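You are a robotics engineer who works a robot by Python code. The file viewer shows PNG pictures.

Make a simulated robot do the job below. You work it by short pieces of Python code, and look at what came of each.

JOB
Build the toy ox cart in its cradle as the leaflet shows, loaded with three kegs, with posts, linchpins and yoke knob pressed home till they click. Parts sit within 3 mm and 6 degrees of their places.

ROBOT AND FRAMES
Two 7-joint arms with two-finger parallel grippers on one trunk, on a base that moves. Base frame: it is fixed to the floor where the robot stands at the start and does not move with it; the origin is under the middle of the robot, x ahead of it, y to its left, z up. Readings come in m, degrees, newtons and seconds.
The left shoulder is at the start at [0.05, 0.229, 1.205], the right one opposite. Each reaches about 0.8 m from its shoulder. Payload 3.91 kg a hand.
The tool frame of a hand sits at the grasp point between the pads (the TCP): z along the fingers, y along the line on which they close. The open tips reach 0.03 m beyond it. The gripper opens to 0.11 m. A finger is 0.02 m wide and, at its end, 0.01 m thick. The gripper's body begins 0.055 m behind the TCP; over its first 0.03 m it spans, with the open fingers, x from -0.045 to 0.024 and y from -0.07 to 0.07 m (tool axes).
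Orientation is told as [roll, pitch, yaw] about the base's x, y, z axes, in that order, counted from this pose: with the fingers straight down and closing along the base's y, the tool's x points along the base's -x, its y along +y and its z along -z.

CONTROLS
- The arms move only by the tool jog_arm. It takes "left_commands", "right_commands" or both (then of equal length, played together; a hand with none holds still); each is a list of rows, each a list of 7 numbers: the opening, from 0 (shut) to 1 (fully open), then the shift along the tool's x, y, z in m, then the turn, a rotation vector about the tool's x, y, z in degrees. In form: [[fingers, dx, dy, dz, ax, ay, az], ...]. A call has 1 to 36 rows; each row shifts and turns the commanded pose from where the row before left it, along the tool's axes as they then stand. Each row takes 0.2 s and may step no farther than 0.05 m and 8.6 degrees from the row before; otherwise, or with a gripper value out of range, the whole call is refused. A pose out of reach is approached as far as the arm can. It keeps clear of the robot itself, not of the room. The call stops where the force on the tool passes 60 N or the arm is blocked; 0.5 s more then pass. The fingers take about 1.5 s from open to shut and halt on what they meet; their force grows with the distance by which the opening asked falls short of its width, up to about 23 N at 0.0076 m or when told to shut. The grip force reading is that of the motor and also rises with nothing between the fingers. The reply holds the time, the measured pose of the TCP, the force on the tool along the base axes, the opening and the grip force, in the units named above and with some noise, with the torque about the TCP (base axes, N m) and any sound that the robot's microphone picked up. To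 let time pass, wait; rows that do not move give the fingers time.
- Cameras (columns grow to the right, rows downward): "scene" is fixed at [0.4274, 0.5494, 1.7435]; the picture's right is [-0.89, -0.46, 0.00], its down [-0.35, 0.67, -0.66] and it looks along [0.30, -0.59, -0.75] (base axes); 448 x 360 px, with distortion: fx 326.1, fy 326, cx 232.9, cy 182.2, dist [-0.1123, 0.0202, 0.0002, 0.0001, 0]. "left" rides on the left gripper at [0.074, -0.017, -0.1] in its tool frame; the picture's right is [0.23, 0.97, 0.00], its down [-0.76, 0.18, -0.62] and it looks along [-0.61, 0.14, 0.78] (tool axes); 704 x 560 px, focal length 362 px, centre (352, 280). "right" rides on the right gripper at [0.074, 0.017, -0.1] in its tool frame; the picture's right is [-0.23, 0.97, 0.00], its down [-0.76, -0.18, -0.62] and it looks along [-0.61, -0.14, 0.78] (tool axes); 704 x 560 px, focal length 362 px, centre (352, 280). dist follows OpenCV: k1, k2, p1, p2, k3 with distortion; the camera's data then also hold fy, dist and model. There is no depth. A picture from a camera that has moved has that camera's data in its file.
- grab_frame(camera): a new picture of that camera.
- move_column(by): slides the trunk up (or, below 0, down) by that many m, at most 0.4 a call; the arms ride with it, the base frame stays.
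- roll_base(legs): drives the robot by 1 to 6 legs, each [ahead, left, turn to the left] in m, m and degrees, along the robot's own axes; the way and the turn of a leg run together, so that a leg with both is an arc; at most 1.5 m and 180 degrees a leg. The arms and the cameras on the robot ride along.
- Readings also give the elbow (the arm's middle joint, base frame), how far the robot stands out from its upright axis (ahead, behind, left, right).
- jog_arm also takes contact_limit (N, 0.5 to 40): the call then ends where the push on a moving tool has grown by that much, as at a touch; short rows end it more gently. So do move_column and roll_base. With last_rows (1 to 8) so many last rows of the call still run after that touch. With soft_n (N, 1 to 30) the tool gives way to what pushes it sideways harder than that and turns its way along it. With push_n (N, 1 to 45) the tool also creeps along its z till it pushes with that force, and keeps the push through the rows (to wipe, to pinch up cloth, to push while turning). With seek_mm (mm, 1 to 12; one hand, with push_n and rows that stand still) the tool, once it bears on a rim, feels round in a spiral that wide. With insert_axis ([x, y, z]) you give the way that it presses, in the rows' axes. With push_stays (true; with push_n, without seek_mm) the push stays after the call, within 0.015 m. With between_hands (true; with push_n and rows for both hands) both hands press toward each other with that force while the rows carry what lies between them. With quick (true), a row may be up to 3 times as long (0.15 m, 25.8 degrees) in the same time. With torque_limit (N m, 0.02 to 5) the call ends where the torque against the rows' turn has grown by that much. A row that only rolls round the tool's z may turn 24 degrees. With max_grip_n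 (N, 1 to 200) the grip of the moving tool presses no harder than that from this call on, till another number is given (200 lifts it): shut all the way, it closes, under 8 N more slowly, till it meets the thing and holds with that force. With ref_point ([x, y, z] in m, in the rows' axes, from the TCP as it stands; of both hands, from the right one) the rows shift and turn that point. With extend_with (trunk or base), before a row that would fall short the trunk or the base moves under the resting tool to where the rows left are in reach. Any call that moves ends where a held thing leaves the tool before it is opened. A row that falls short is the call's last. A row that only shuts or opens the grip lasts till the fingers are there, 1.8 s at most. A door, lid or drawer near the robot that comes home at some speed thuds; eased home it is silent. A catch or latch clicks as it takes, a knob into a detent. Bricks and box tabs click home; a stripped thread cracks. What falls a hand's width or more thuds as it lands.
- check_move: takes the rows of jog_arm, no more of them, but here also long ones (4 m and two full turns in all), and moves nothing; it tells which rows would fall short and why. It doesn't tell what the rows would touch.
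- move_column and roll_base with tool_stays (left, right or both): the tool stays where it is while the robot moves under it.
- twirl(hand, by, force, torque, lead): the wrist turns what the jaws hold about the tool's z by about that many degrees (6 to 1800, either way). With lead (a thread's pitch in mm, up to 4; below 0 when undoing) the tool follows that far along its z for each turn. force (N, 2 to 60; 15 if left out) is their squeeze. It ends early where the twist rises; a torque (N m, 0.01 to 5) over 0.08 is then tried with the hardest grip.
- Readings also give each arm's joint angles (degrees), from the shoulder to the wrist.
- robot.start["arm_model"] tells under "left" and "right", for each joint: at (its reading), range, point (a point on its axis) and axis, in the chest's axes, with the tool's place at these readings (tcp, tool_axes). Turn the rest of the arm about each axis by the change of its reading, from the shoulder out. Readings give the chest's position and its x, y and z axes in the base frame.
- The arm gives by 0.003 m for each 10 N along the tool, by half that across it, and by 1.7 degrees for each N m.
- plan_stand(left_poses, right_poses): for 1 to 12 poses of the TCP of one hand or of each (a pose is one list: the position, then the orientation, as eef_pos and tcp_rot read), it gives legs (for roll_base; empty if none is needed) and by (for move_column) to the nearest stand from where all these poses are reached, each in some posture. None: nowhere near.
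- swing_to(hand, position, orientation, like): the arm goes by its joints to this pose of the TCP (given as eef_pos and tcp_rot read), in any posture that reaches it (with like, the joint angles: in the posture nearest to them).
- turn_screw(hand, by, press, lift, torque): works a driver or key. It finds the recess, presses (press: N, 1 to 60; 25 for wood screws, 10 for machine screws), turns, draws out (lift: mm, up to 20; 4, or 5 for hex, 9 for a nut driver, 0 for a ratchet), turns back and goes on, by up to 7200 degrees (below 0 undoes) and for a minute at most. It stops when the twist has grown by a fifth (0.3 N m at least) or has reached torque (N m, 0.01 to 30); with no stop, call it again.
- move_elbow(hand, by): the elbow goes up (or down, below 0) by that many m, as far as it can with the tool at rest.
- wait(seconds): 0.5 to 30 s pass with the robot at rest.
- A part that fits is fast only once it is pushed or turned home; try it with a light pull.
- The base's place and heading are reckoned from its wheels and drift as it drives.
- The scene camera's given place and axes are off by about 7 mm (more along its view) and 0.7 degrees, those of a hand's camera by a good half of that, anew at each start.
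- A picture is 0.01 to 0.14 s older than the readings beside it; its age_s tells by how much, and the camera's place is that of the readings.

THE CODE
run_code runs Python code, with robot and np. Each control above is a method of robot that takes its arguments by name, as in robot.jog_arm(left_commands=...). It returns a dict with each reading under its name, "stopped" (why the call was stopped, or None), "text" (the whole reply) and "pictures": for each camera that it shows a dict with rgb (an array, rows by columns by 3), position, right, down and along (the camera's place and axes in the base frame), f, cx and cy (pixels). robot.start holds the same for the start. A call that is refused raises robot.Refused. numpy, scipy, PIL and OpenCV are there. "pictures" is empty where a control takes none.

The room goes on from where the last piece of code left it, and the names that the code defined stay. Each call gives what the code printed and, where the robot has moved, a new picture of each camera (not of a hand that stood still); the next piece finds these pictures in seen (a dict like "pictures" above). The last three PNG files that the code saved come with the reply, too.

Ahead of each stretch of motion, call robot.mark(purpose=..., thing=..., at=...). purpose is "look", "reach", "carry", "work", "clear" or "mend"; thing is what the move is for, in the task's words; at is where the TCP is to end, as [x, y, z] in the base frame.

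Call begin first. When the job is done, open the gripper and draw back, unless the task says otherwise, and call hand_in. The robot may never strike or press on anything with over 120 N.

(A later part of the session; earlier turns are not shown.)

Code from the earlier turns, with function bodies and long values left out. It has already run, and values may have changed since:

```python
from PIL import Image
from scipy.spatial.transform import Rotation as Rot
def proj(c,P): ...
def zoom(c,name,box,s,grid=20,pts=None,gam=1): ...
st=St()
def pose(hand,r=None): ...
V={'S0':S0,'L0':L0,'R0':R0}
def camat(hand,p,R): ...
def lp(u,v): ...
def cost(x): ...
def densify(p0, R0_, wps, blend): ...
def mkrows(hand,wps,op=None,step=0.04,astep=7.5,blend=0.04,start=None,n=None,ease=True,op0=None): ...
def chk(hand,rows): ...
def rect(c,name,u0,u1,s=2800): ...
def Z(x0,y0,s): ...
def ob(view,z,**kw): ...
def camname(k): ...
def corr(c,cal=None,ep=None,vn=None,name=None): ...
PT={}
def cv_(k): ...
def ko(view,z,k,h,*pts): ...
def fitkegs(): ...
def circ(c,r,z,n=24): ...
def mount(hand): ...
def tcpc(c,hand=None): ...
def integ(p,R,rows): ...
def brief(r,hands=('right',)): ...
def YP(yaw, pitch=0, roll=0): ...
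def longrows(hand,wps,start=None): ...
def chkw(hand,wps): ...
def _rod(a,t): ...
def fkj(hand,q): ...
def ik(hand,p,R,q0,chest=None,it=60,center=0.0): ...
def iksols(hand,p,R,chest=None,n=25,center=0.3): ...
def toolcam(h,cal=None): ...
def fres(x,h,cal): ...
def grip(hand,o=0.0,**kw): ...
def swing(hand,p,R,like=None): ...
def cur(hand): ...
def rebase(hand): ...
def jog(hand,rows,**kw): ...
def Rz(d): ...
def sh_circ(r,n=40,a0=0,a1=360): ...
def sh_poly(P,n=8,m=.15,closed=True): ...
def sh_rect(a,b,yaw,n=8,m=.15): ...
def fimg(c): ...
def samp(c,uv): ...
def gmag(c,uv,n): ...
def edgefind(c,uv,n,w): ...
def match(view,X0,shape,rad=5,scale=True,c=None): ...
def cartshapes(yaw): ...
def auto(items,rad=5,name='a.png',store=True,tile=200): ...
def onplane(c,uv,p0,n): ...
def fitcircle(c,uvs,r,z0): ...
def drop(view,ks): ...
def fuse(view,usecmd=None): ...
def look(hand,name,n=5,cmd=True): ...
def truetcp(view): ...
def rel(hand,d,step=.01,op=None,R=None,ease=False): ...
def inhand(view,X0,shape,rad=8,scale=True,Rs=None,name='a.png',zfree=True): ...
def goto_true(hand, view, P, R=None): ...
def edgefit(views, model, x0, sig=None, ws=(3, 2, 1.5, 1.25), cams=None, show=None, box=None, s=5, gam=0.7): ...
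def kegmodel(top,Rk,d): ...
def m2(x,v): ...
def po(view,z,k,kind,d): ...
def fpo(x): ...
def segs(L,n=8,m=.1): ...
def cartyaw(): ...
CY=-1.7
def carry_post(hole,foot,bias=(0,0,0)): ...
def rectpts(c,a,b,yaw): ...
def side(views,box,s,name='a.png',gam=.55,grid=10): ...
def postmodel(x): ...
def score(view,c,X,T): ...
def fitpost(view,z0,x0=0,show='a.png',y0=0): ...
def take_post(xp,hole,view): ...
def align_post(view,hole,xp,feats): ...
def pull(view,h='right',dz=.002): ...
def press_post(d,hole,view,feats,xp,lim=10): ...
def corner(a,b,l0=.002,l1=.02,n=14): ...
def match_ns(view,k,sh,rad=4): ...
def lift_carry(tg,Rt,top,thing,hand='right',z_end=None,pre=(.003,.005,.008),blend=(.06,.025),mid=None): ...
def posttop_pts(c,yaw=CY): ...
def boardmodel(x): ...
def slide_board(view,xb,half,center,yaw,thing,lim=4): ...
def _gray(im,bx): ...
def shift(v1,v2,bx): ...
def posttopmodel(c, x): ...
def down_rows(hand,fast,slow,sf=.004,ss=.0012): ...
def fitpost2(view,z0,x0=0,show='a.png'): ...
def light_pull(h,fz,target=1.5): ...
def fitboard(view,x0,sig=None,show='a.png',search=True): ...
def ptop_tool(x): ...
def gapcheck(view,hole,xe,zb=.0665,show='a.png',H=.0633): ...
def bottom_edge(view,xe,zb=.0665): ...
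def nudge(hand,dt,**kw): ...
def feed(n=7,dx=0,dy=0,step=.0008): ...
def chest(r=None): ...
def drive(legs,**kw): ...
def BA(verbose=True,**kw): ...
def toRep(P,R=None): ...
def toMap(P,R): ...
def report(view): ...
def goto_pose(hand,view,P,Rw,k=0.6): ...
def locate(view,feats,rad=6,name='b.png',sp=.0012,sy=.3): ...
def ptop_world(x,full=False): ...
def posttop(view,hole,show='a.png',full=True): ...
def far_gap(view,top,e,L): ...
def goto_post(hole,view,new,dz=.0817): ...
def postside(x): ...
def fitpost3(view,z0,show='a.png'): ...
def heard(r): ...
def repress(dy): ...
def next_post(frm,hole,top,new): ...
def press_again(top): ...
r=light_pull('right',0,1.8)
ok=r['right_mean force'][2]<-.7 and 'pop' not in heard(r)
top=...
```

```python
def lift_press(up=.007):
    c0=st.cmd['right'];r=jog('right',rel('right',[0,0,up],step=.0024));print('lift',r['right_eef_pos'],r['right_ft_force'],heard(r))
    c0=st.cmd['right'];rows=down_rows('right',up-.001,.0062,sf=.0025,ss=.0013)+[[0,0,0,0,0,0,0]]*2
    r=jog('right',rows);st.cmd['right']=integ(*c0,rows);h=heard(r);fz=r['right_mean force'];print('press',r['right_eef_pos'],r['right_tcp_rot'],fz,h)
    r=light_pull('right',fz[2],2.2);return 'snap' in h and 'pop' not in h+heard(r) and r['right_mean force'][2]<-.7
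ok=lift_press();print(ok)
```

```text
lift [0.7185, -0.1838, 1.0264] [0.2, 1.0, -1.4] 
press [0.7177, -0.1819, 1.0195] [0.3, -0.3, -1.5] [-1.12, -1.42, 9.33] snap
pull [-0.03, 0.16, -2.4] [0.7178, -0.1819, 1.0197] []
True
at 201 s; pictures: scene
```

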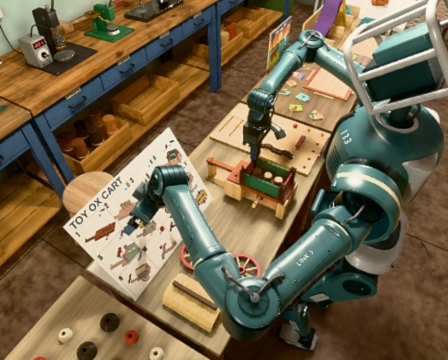

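```python
import inspect
st.cmd['right']=(st.cmd['right'][0]-[0,0,.001],st.cmd['right'][1])
xp,top=next_post('hFR','hFL',top,'R69');print(xp,top)
```

```text
open 
t=203.2 stopped=None err=[-0.3  0.5  1.6] [ 0.3 -0.1  0. ]
 right p=[0.7198, -0.1014, 1.0195] rot=[0.4, -0.5, -1.6] F=[-0.2, -0.6, 0.4] T=[0.03, -0.02, 0.0] w=0.0291 g=0.1 q=[101.3, 6.7, -100.8, 96.9, -80.4, 79.0, -89.9]
 | right joints allow a turn about the tool's z of: [300.0, -80.0] chest [0.3338, -0.1546, 1.2057]
R69 foot mm [-0.72 -0.34 83.99] top [-0.7   0.05 26.99] tilt [ 0.39 -0.02 -0.08]
[-0.0007 -0.0003  0.084   0.0069 -0.0003 -0.0013  0.0089  0.003   0.0629] [-0.0007  0.      0.027 ]
at 203 s; pictures: scene, right, a.png
```

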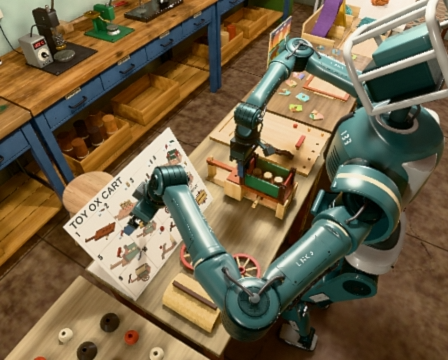

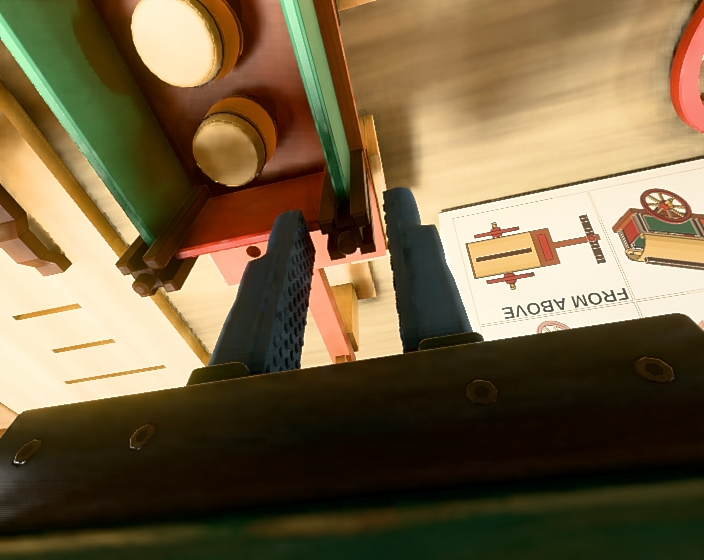

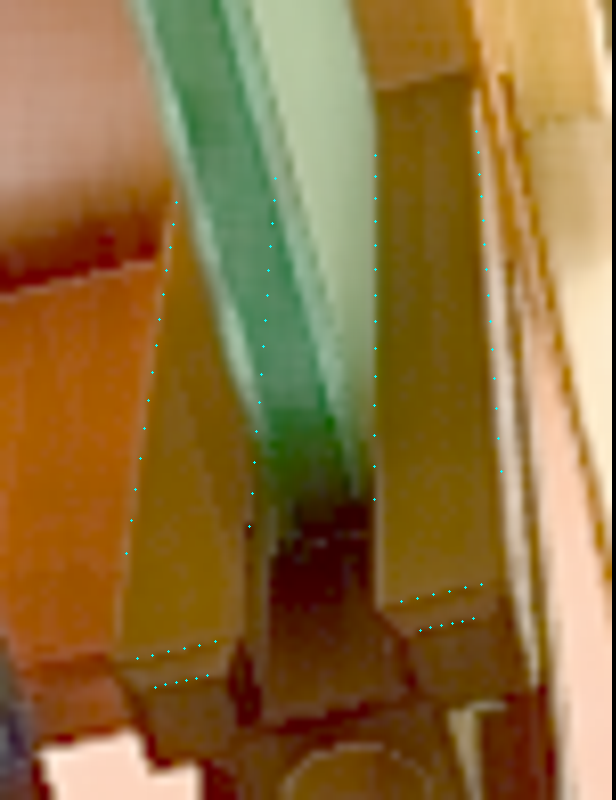

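```python
robot.mark(purpose='mend',thing='post',at=[0.7198,-0.1014,1.015])
ok=press_again(top);print(ok)
```

```text
grip [0.7194, -0.1006, 1.0177] 0.0174 [-0.2, -0.2, 0.1] snap
press [0.7193, -0.1006, 1.0176] [-0.34, -0.76, 9.1] 
pull [0.19, 0.27, 0.32] [0.7194, -0.1006, 1.0177] []
snap,,
False
at 207 s; pictures: scene, right
```

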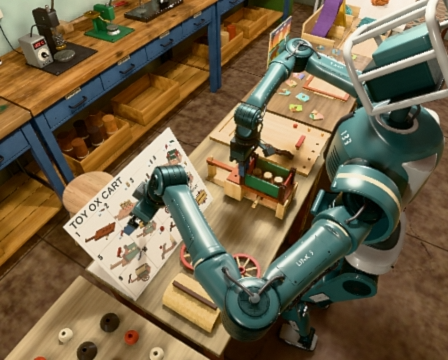

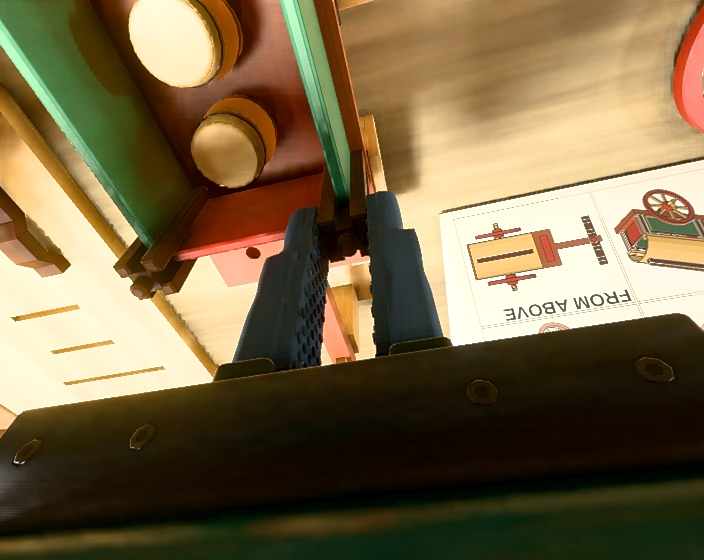

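```python
r=light_pull('right',0.32,2.2);print(heard(r))
```

```text
pull [0.11, 0.01, -2.27] [0.7195, -0.1007, 1.0179] []
at 208 s; pictures: scene
```

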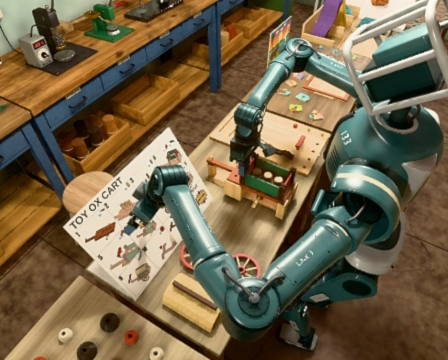

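```python
print(list(V.keys()))
print({k:np.round(v,4).tolist() for k,v in PT.items()})
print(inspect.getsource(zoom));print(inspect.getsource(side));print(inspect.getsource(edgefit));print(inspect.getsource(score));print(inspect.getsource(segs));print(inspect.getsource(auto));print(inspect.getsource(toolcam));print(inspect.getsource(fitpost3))
for k in V:
    c=V[k]
    try:
        u=proj(cv_(k),PT['seatL']);u2=proj(cv_(k),PT['seatR'])
        if 0<u[0]<704 and 0<u[1]<400 and 0<u2[0]<704 and 0<u2[1]<400: print(k,np.round(u),np.round(u2),np.round(c['position'],3))
    except Exception as e: print(k,e)
```

```text
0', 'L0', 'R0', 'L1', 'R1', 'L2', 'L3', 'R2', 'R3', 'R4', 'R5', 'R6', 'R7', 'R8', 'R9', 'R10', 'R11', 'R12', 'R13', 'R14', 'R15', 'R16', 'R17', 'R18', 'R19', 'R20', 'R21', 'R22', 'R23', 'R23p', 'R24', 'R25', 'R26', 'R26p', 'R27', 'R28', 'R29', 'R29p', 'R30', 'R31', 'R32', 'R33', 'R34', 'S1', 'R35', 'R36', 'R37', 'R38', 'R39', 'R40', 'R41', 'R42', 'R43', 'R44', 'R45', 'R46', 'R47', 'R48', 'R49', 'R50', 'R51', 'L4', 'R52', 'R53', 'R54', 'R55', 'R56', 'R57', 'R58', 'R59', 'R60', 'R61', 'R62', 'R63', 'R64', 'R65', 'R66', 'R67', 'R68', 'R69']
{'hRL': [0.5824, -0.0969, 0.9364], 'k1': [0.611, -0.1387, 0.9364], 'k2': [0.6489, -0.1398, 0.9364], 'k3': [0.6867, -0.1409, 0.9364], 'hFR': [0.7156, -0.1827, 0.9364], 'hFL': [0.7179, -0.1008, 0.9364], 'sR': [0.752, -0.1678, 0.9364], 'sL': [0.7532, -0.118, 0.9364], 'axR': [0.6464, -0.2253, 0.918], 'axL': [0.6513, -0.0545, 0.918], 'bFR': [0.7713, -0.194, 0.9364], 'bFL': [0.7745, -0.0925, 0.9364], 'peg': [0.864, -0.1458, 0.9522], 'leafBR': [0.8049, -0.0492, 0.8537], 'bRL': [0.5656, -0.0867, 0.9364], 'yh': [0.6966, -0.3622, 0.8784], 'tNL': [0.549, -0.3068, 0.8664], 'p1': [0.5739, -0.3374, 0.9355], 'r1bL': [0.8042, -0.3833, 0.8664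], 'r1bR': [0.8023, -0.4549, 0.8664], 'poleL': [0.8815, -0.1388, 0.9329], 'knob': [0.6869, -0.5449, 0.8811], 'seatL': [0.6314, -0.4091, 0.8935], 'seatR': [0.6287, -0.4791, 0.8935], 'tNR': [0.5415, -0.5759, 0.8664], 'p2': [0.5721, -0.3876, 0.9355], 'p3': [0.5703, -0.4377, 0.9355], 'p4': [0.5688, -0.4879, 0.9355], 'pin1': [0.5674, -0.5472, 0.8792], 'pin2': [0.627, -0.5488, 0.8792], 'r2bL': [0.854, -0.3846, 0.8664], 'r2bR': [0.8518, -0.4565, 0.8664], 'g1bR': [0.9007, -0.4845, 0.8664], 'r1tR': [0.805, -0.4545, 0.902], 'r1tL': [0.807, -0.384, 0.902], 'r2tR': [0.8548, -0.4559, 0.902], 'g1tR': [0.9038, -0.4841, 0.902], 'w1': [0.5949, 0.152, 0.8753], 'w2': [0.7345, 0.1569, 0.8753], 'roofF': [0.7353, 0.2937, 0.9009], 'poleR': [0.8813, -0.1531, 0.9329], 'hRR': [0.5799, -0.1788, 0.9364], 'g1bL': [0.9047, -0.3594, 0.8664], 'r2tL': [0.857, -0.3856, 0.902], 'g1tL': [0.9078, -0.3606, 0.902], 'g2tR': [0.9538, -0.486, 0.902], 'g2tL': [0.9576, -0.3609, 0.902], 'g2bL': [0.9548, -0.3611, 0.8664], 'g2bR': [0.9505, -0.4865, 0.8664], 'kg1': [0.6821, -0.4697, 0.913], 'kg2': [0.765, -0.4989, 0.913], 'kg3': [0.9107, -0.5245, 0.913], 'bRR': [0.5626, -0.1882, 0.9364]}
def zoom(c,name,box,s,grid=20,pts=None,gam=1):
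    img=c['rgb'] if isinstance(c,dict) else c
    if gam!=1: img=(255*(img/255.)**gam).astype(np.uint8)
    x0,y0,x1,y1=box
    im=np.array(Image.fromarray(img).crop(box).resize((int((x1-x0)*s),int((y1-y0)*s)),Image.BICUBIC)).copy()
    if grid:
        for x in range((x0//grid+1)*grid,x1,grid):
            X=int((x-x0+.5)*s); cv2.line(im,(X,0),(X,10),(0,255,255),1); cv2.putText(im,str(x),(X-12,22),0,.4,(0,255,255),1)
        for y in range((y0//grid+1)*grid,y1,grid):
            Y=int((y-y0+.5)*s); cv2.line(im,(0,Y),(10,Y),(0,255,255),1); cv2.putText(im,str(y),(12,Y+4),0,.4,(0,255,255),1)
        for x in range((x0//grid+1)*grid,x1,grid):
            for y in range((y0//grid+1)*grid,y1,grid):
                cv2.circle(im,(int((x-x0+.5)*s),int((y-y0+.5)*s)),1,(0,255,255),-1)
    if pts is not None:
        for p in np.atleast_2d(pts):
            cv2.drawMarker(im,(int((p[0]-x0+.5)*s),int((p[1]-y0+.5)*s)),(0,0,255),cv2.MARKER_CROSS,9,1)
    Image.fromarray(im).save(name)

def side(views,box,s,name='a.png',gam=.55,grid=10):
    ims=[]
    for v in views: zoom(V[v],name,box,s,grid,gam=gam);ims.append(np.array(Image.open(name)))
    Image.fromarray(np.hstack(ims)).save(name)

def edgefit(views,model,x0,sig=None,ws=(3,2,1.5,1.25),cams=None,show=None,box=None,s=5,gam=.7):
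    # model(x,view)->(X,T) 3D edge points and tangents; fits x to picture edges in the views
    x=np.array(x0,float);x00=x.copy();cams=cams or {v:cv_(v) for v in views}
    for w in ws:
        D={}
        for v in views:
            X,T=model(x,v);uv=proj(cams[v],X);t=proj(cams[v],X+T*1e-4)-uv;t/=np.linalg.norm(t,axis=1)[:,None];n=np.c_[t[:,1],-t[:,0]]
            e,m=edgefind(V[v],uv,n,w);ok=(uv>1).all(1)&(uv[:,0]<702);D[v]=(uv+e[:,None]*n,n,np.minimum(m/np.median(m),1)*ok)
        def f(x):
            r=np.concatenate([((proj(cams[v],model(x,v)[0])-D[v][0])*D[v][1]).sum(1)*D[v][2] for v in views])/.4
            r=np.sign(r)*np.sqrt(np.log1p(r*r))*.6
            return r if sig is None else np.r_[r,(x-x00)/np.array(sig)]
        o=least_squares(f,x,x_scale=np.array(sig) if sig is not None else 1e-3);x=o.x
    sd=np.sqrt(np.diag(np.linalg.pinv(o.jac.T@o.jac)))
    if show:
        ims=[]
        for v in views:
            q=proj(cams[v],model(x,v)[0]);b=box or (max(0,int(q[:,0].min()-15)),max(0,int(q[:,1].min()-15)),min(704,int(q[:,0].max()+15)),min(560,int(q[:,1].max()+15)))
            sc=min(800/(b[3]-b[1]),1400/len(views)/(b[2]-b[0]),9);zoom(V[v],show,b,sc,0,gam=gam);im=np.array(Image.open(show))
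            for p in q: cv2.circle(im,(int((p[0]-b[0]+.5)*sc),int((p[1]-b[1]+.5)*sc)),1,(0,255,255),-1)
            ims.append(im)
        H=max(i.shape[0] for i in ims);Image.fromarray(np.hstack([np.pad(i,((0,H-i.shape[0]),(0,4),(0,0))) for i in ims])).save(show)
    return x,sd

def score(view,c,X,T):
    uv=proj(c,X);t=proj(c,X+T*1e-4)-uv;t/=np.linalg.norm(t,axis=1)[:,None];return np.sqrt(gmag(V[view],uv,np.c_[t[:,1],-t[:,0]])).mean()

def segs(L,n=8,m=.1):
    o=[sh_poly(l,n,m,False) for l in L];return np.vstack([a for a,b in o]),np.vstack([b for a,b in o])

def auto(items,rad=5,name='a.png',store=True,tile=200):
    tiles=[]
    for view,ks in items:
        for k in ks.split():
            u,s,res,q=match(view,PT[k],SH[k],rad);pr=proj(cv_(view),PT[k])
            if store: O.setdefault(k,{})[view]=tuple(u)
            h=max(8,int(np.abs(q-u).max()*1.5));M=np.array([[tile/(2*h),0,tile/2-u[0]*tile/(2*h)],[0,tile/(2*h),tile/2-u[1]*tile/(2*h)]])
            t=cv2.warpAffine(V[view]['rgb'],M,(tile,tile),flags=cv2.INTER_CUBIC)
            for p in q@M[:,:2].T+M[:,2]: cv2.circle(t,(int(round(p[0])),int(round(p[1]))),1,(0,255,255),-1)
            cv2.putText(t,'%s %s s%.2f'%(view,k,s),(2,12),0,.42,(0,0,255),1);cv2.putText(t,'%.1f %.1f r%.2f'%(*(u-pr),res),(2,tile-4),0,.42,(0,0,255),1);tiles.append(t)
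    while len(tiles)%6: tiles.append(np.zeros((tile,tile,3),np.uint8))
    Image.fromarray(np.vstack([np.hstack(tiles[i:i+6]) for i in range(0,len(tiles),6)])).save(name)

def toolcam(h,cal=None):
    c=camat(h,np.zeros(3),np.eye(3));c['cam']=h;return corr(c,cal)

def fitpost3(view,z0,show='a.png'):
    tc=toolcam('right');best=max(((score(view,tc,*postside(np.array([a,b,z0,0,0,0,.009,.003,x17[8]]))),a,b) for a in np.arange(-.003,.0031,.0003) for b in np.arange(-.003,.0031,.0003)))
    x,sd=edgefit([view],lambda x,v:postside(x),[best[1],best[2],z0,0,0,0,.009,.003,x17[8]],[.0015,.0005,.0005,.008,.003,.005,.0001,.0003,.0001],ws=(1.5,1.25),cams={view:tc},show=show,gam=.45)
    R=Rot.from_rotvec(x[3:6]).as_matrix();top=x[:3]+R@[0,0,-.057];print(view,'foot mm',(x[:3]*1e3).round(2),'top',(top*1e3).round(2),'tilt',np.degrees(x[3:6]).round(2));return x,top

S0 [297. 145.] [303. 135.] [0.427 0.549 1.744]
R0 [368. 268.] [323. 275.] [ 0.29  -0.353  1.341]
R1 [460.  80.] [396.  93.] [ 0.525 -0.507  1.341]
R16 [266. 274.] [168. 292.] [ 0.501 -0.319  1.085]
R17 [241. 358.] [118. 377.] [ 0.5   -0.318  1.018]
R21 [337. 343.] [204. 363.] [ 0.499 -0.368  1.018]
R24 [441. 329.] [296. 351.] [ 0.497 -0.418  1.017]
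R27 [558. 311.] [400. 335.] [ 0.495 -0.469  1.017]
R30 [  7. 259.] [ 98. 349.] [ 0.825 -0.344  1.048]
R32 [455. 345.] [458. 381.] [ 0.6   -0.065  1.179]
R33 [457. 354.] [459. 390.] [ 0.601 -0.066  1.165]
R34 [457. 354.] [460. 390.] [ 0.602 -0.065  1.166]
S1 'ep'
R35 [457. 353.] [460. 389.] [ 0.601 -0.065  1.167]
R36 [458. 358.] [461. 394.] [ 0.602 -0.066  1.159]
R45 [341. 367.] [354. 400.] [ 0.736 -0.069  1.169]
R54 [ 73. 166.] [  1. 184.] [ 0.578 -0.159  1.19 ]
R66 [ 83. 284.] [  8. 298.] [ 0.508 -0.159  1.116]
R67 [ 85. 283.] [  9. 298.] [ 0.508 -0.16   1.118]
at 208 s; pictures: none, as the robot has not moved
```

```python
zoom(V['R21'],'a.png',(150,280,400,440),5,20,gam=.7)
zoom(V['R54'],'b.png',(0,110,160,250),6,20,gam=.7)
Image.fromarray(np.hstack([V['L2']['rgb'],V['L3']['rgb']])).save('c.png')
```

```text
at 208 s; pictures: a.png, b.png, c.png
```

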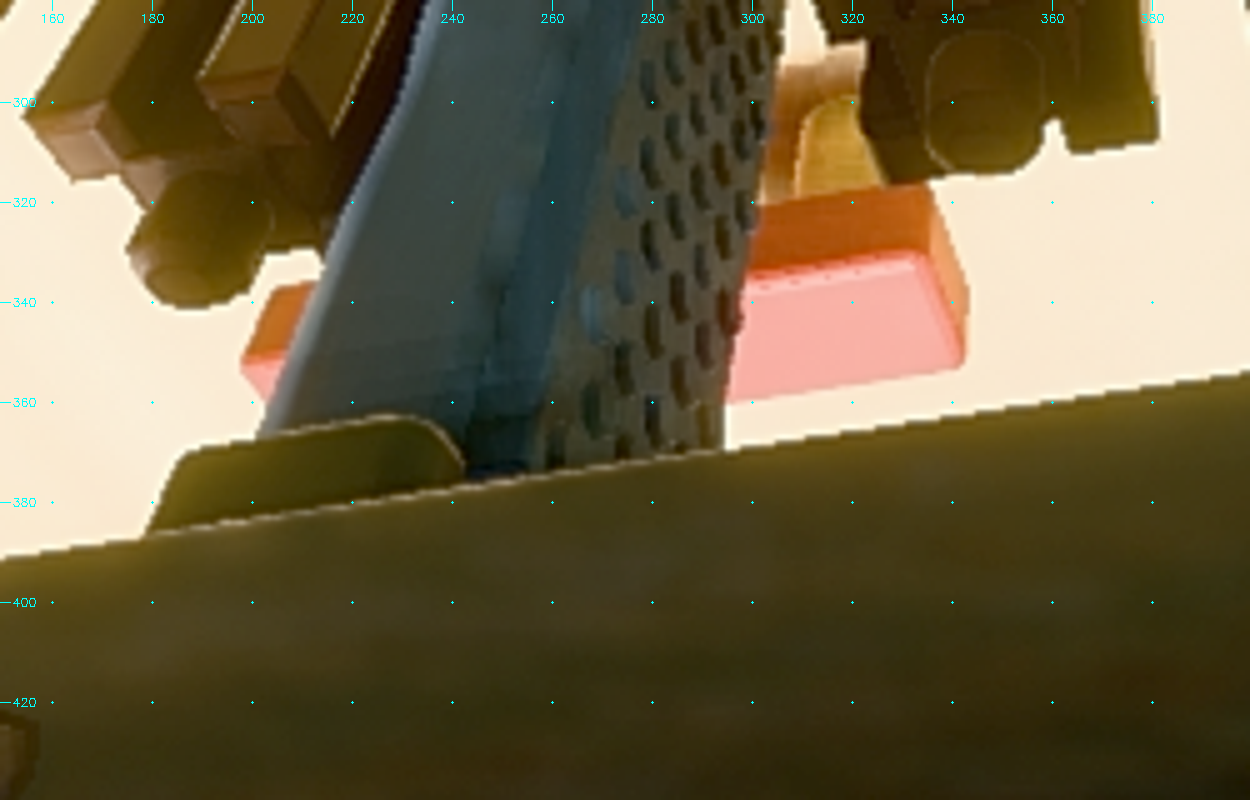

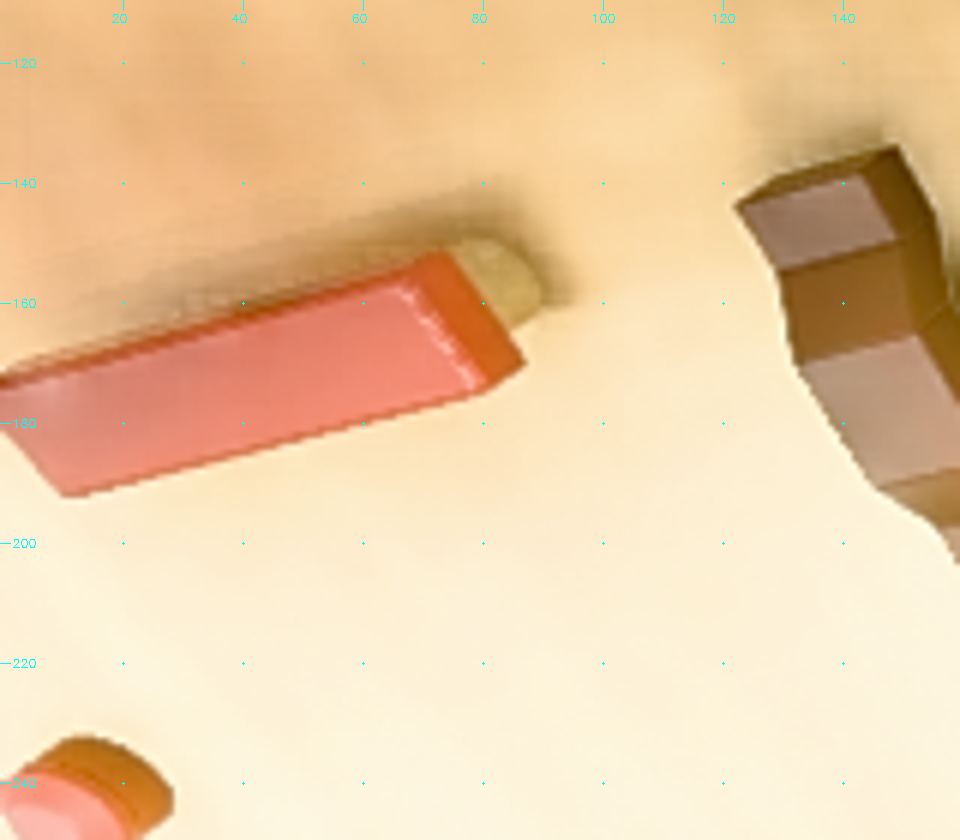

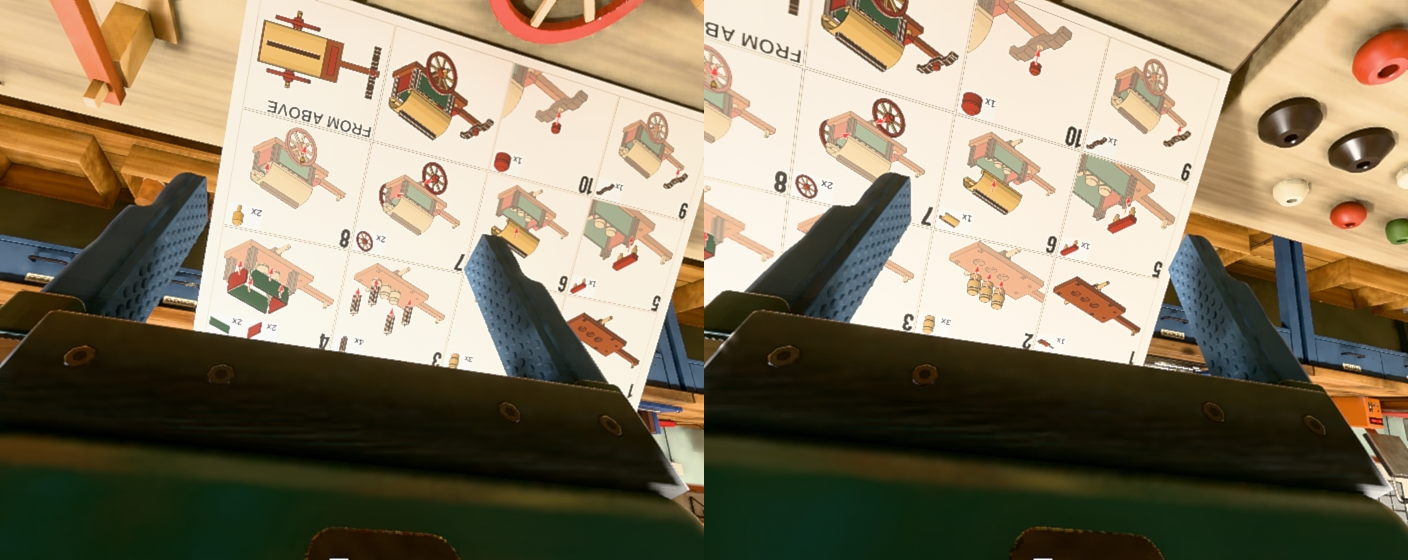

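```python
sc=(PT['seatL']+PT['seatR'])/2;d=PT['seatL']-PT['seatR'];sy=np.degrees(np.arctan2(-d[0],d[1]));print(sc,sy,np.linalg.norm(d))
tg,Rt=toRep(sc+[0,0,.042],YP(sy));tg=tg+[0,-.001,0]
st.cmd['right']=(st.cmd['right'][0]-[0,0,.001],st.cmd['right'][1])
p,R=cur('right')
W=[([p[0],p[1],1.075],R),([tg[0]+.01,-.30,1.075],Rt),([tg[0],tg[1],1.0],Rt),(tg,Rt)]
chkw('right',W)
robot.mark(purpose='clear',thing='post',at=[p[0],p[1],1.07])
r=grip('right',0.27);print('open',heard(r))
robot.mark(purpose='reach',thing='seat',at=list(tg))
rows=mkrows('right',W,op=lambda u:float(np.interp(u,[.9,2],[.27,.77])),blend=[.02,.06,.04]);print(len(rows),[round(x[0],2) for x in rows])
r=jog('right',rows);brief(r);print(heard(r));look('right','R70');
```

```text
[ 0.6301 -0.4441  0.8935] -2.195610721288696 0.0701239911097084
every row is in reach
open 
14 [0.27, 0.3, 0.42, 0.5, 0.58, 0.66, 0.75, 0.77, 0.77, 0.77, 0.77, 0.77, 0.77, 0.77]
t=211.5 stopped=None err=[-0.4  0.3  1.1] [0.5 0.  0.1]
 right p=[0.6334, -0.4449, 0.9362] rot=[0.4, 0.0, -1.8] F=[-1.3, -0.6, 0.0] T=[-0.01, 0.0, 0.0] w=0.0848 g=0.0 q=[93.5, 79.0, -112.3, 135.6, -103.1, 76.1, -119.8]
 | right joints allow a turn about the tool's z of: [290.0, -50.0] chest [0.3342, -0.1543, 1.2037]
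at 212 s; pictures: scene, right
```

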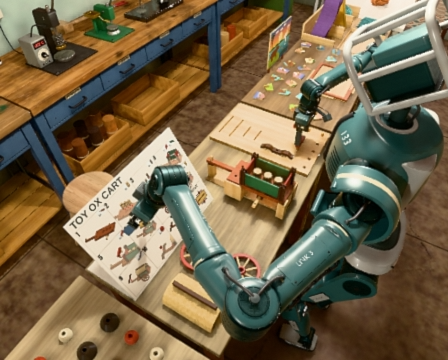

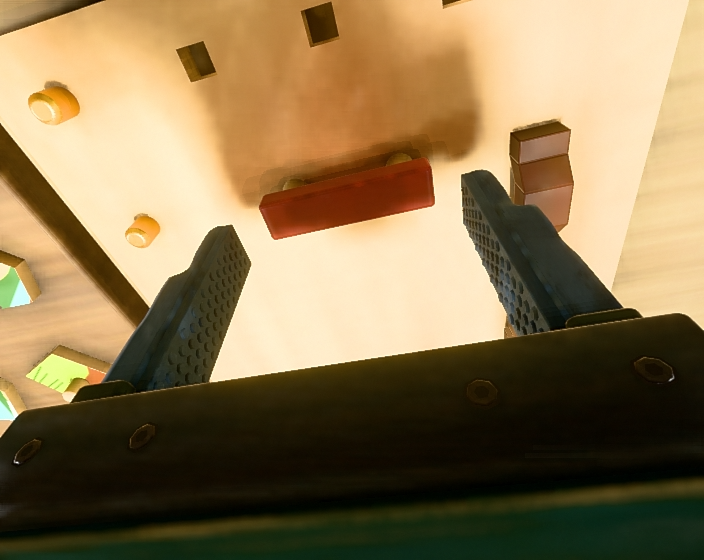

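```python
def seat_top(x):
    # tool frame: x[:3] centre of the top face, x[3:6] turn, x[6] half length (y), x[7] half width, x[8] thickness
    a,b,t=x[7],x[6],x[8]
    L=[[[-a,-b,0],[-a,b,0]],[[-a,-b,0],[a,-b,0]],[[-a,b,0],[a,b,0]],[[a,-.016,t],[a,.016,t]],[[a,-b,0],[a,-b,t]],[[a,b,0],[a,b,t]],[[a,-b,0],[a,b,0]]]
    X,T=segs([np.array(l,float) for l in L],8,.12);R=Rot.from_rotvec(x[3:6]).as_matrix();return X@R.T+x[:3],T@R.T
tc=toolcam('right')
x,sd=edgefit(['R70'],lambda x,v:seat_top(x),[0,0,.043,0,0,0,.035,.011,.008],[.003,.003,.0005,.005,.005,.03,.001,.001,.001],ws=(4,3,2,1.5),cams={'R70':tc},show='a.png')
print((x*1e3).round(2),np.degrees(x[3:6]));xs0=x
```

```text
[ -0.75  -0.08  42.94   0.48   0.08 -29.04  35.5   10.49   9.55] [ 0.0275  0.0048 -1.664 ]
at 212 s; pictures: a.png
```

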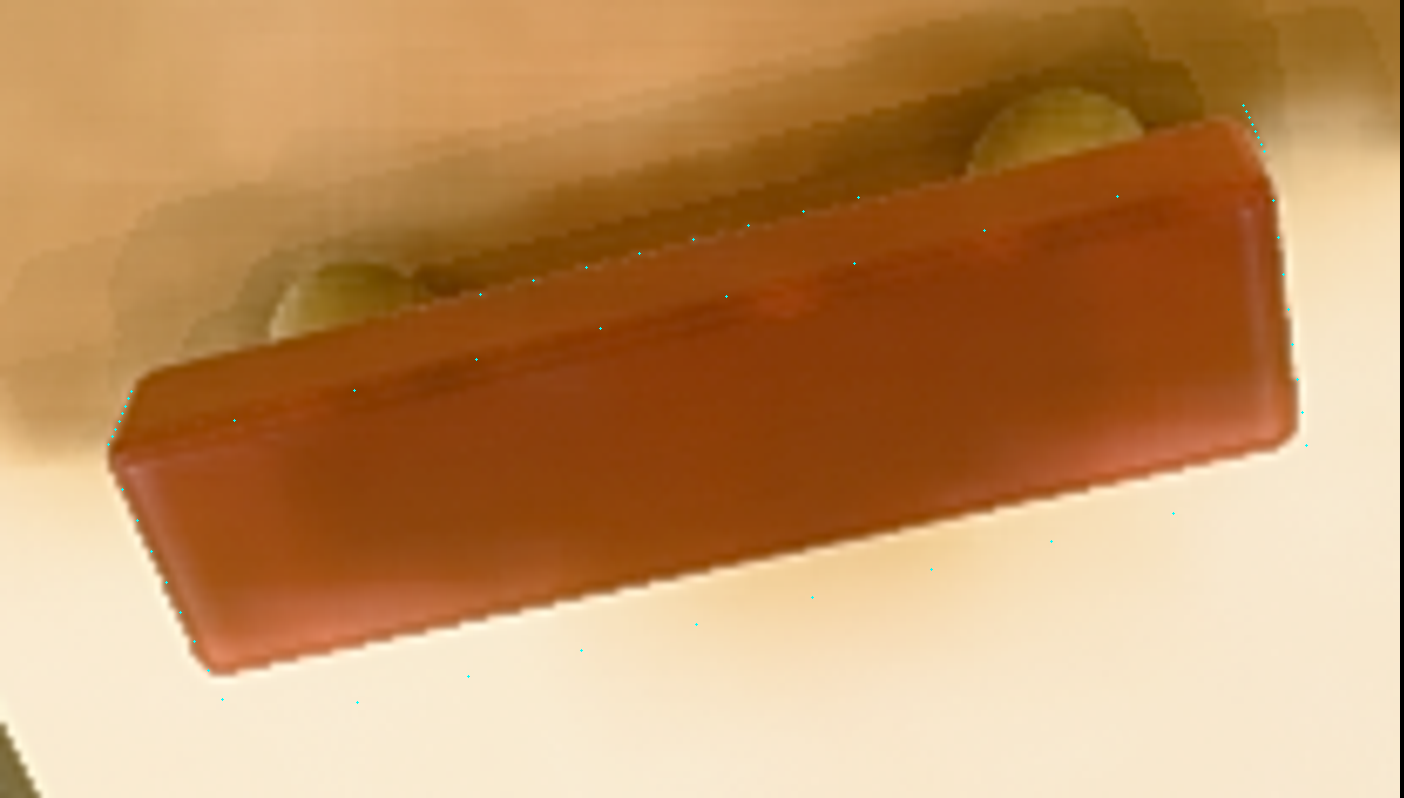

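```python
x,sd=edgefit(['R70'],lambda x,v:seat_top(x),[0,0,.043,0,0,0,.035,.008,.008],[.003,.003,.0005,.005,.005,.03,.001,.002,.001],ws=(4,3,2,1.5),cams={'R70':tc},show='a.png')
print((x*1e3).round(2),np.degrees(x[3:6]));xs0=x
print(truetcp('R70')[0], st.cmd['right'][0])
```

```text
[ 0.45 -0.3  42.96  0.49 -0.05 -7.45 35.63  8.24  8.01] [ 0.028  -0.0027 -0.4266]
[ 0.6298 -0.4453  0.9361] [ 0.6338 -0.4439  0.9355]
at 212 s; pictures: a.png
```

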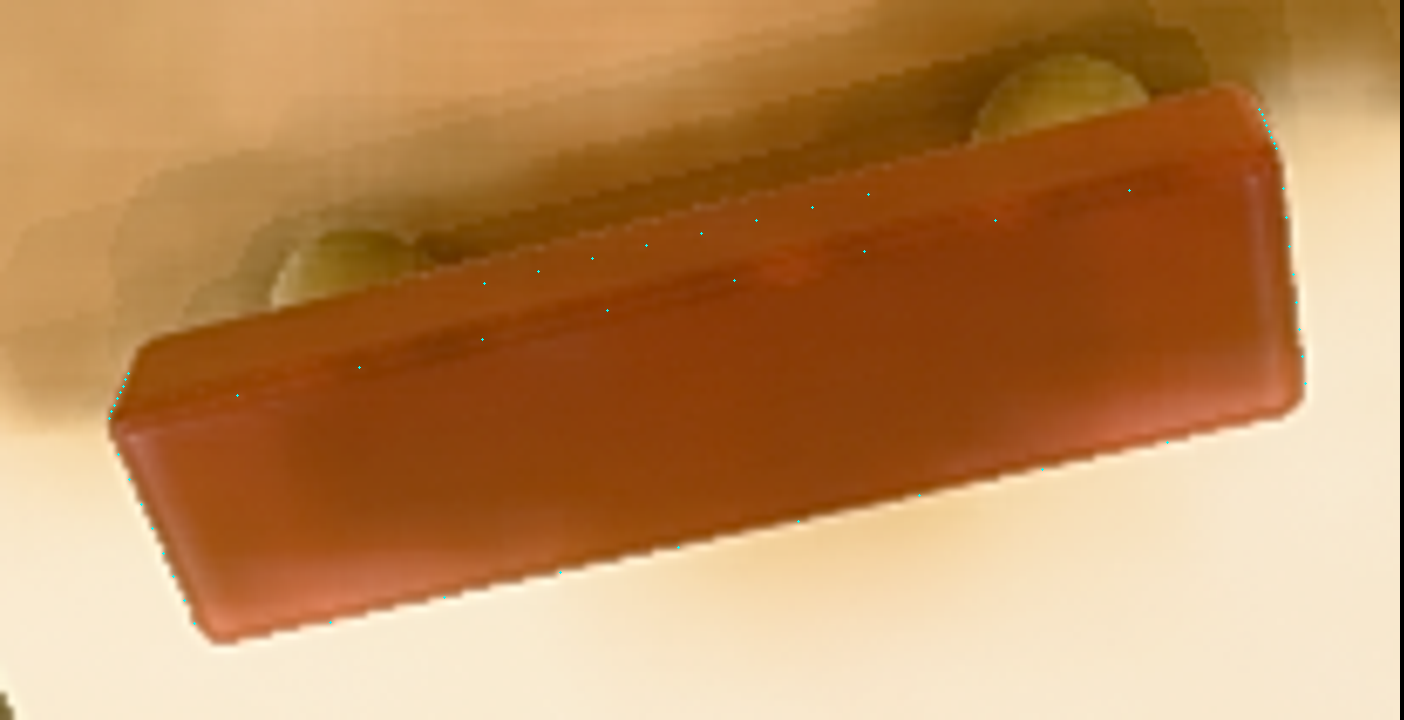

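```python
robot.mark(purpose='reach',thing='seat',at=[0.633,-0.445,0.913])
r=jog('right',[[.75,.0006,-.0002,.014,0,0,-.3],[.72,.0003,-.0001,.009,0,0,-.1],[.72,0,0,0,0,0,0],[.55,0,0,0,0,0,0]],max_grip_n=200);brief(r);look('right','R71')
x,sd=edgefit(['R71'],lambda x,v:(lambda X,T:(X[np.r_[0:8,24:32]],T[np.r_[0:8,24:32]]))(*seat_top(x)),[0,0,.020,0,0,0,.0356,.009,.010],[.003,.001,.0005,.005,.005,.03,.0001,.001,.0003],ws=(4,3,2,1.5),cams={'R71':tc},show='a.png')
print((x*1e3).round(2),np.degrees(x[3:6]))
```

```text
t=212.8 stopped=None err=[-1.1 -0.3  1.4] [0.3 0.  0.1]
 right p=[0.6329, -0.4439, 0.9122] rot=[0.4, 0.0, -1.4] F=[-0.1, 0.8, 0.4] T=[0.02, 0.01, 0.02] w=0.071 g=22.9 q=[91.3, 77.4, -115.9, 133.9, -107.2, 71.9, -119.1]
 | left_mean force: [-0.03, 0.17, -0.33]
 | right_mean force: [0.14, 0.25, -0.07]
 | right joints allow a turn about the tool's z of: [290.0, -50.0] chest [0.3344, -0.1537, 1.2065]
[-0.19  0.   20.    0.01 -0.   -0.17 35.6   8.76  9.99] [ 0.0008 -0.0001 -0.0098]
at 213 s; pictures: scene, right, a.png
```

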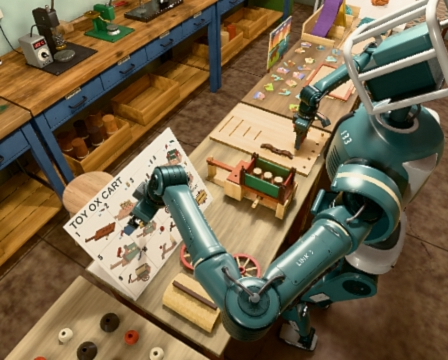

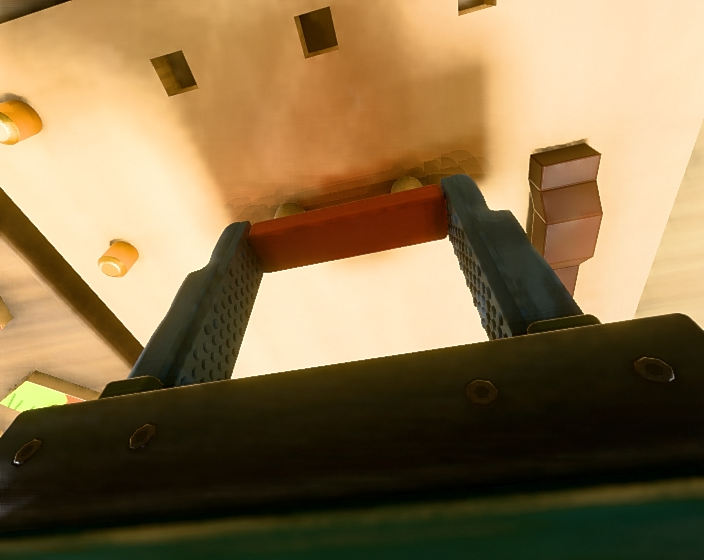

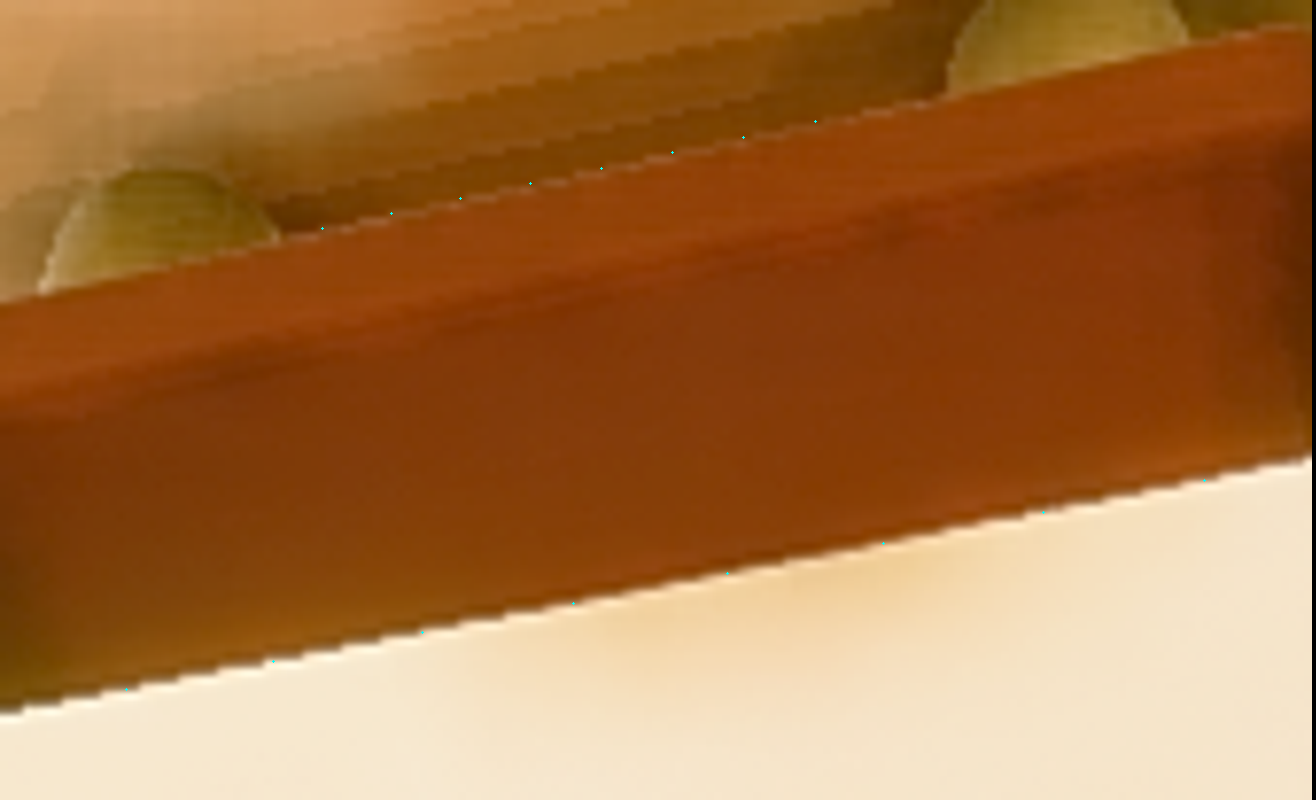

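```python
sm=(PT['sL']+PT['sR'])/2
tg,Rt=toRep([sm[0],sm[1],0.9985],YP(CY-.3));tg=tg+[-.0002,-.0015,0];print(tg)
r=lift_carry(tg,Rt,1.025,'seat',z_end=.9825,mid=[([tg[0],-.29,1.025],Rt)],blend=(.06,.018));print(heard(r));look('right','R72');zoom(V['R72'],'a.png',(220,130,500,310),5,20,gam=.6)
```

```text
[ 0.7551 -0.1428  0.9985]
t=216.4 stopped=None err=[ 0.8 -0.6  2.2] [ 0.5 -0.1 -0.2]
 right p=[0.7548, -0.1453, 1.0001] rot=[0.5, -0.1, -1.9] F=[-0.8, -0.1, 0.5] T=[-0.01, -0.04, 0.0] w=0.071 g=23.2 q=[97.8, 13.5, -101.9, 95.7, -83.4, 78.9, -97.0]
 | right joints allow a turn about the tool's z of: [300.0, -70.0] chest [0.3344, -0.1538, 1.206]
at 216 s; pictures: scene, right, a.png
```

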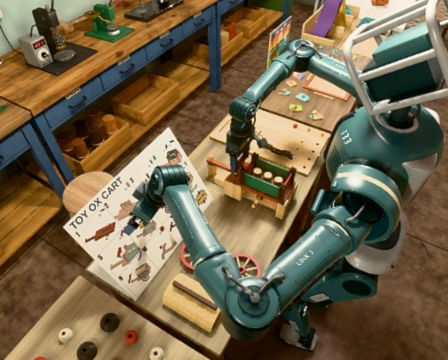

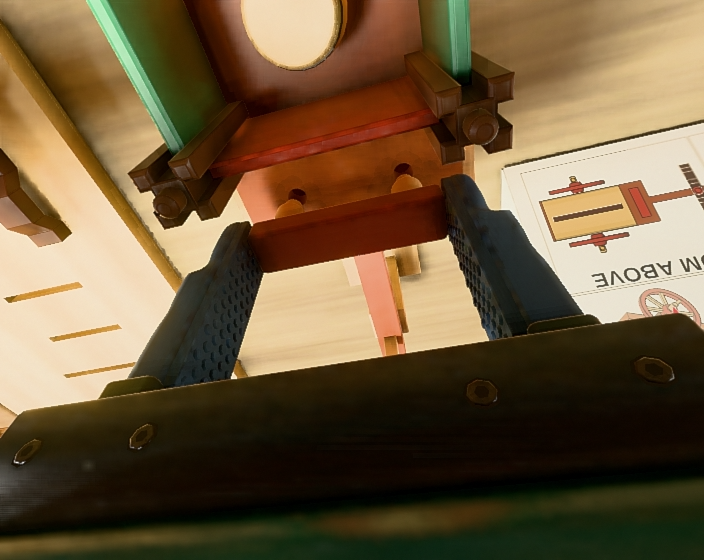

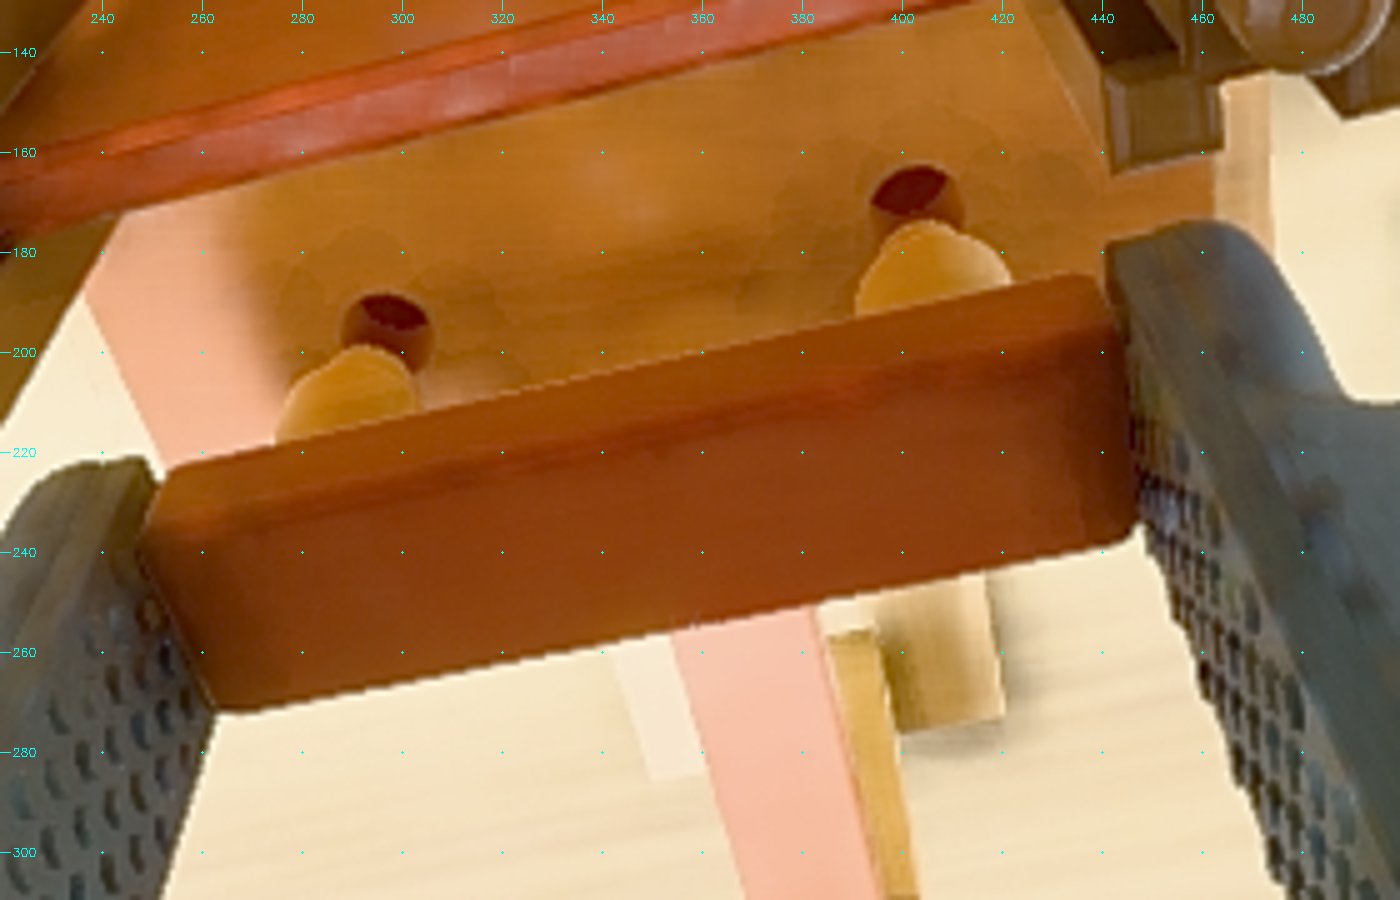

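```python
def arc(c,r,a0,a1,n=12):
    a=np.radians(np.linspace(a0,a1,n));return np.c_[c[0]+r*np.cos(a),c[1]+r*np.sin(a),np.full(n,c[2])],np.c_[-np.sin(a),np.cos(a),0*a]
def two_arcs(x,a0,a1,half=None):
    # x: cx,cy,z,turn(rad),r,half spacing
    o=[]
    for s in (-1,1):
        c=x[:3]+s*x[5]*np.array([-np.sin(x[3]),np.cos(x[3]),0]);o.append(arc(c,x[4],a0,a1,16))
    return np.vstack([a for a,b in o]),np.vstack([b for a,b in o])
def best2(view,x0,a0,a1,rng=.003):
    b=max((score(view,tc,*two_arcs(x0+np.r_[a,b_,0,0,0,0],a0,a1)),a,b_) for a in np.arange(-rng,rng+1e-5,.0003) for b_ in np.arange(-rng,rng+1e-5,.0003));return x0+np.r_[b[1],b[2],0,0,0,0]
x0=best2('R72',np.array([0,0,.0635,0,.0041,.025]),-100,100)
xh,sd=edgefit(['R72'],lambda x,v:two_arcs(x,-110,110),x0,[.002,.002,.001,.02,.0002,.00005],ws=(2,1.5,1.2),cams={'R72':tc},show='a.png');print('holes',(xh*1e3).round(2),np.degrees(xh[3]))
x0=best2('R71',np.array([0,0,.0461,0,.006,.025]),-70,70)
xl,sd=edgefit(['R71'],lambda x,v:two_arcs(x,-75,75),x0,[.002,.002,.001,.02,.0005,.00005],ws=(2,1.5,1.2),cams={'R71':tc},show='b.png');print('legs',(xl*1e3).round(2),np.degrees(xl[3]))
def legs72(x):
    o=[]
    for s,(a,b) in ((-1,(-90,-40)),(-1,(55,95)),(1,(-85,-45)),(1,(45,90))):
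        c=x[:3]+s*x[5]*np.array([-np.sin(x[3]),np.cos(x[3]),0]);o.append(arc(c,x[4],a,b,8))
    return np.vstack([a for a,b in o]),np.vstack([b for a,b in o])
xl2,sd=edgefit(['R72'],lambda x,v:legs72(x),xl,[.002,.002,.0005,.02,.0002,.00005],ws=(2,1.5,1.2),cams={'R72':tc},show='c.png');print('legs',(xl2*1e3).round(2),np.degrees(xl2[3]))
```

```text
holes [ 0.41  0.48 63.83 -9.58  4.19 24.99] -0.5489004007855032
legs [ 0.08 -0.15 45.71  1.69  6.5  25.  ] 0.09661859477921911
legs [-0.04 -0.12 45.82 -0.31  6.54 25.  ] -0.017609092965214984
at 216 s; pictures: a.png, b.png, c.png
```

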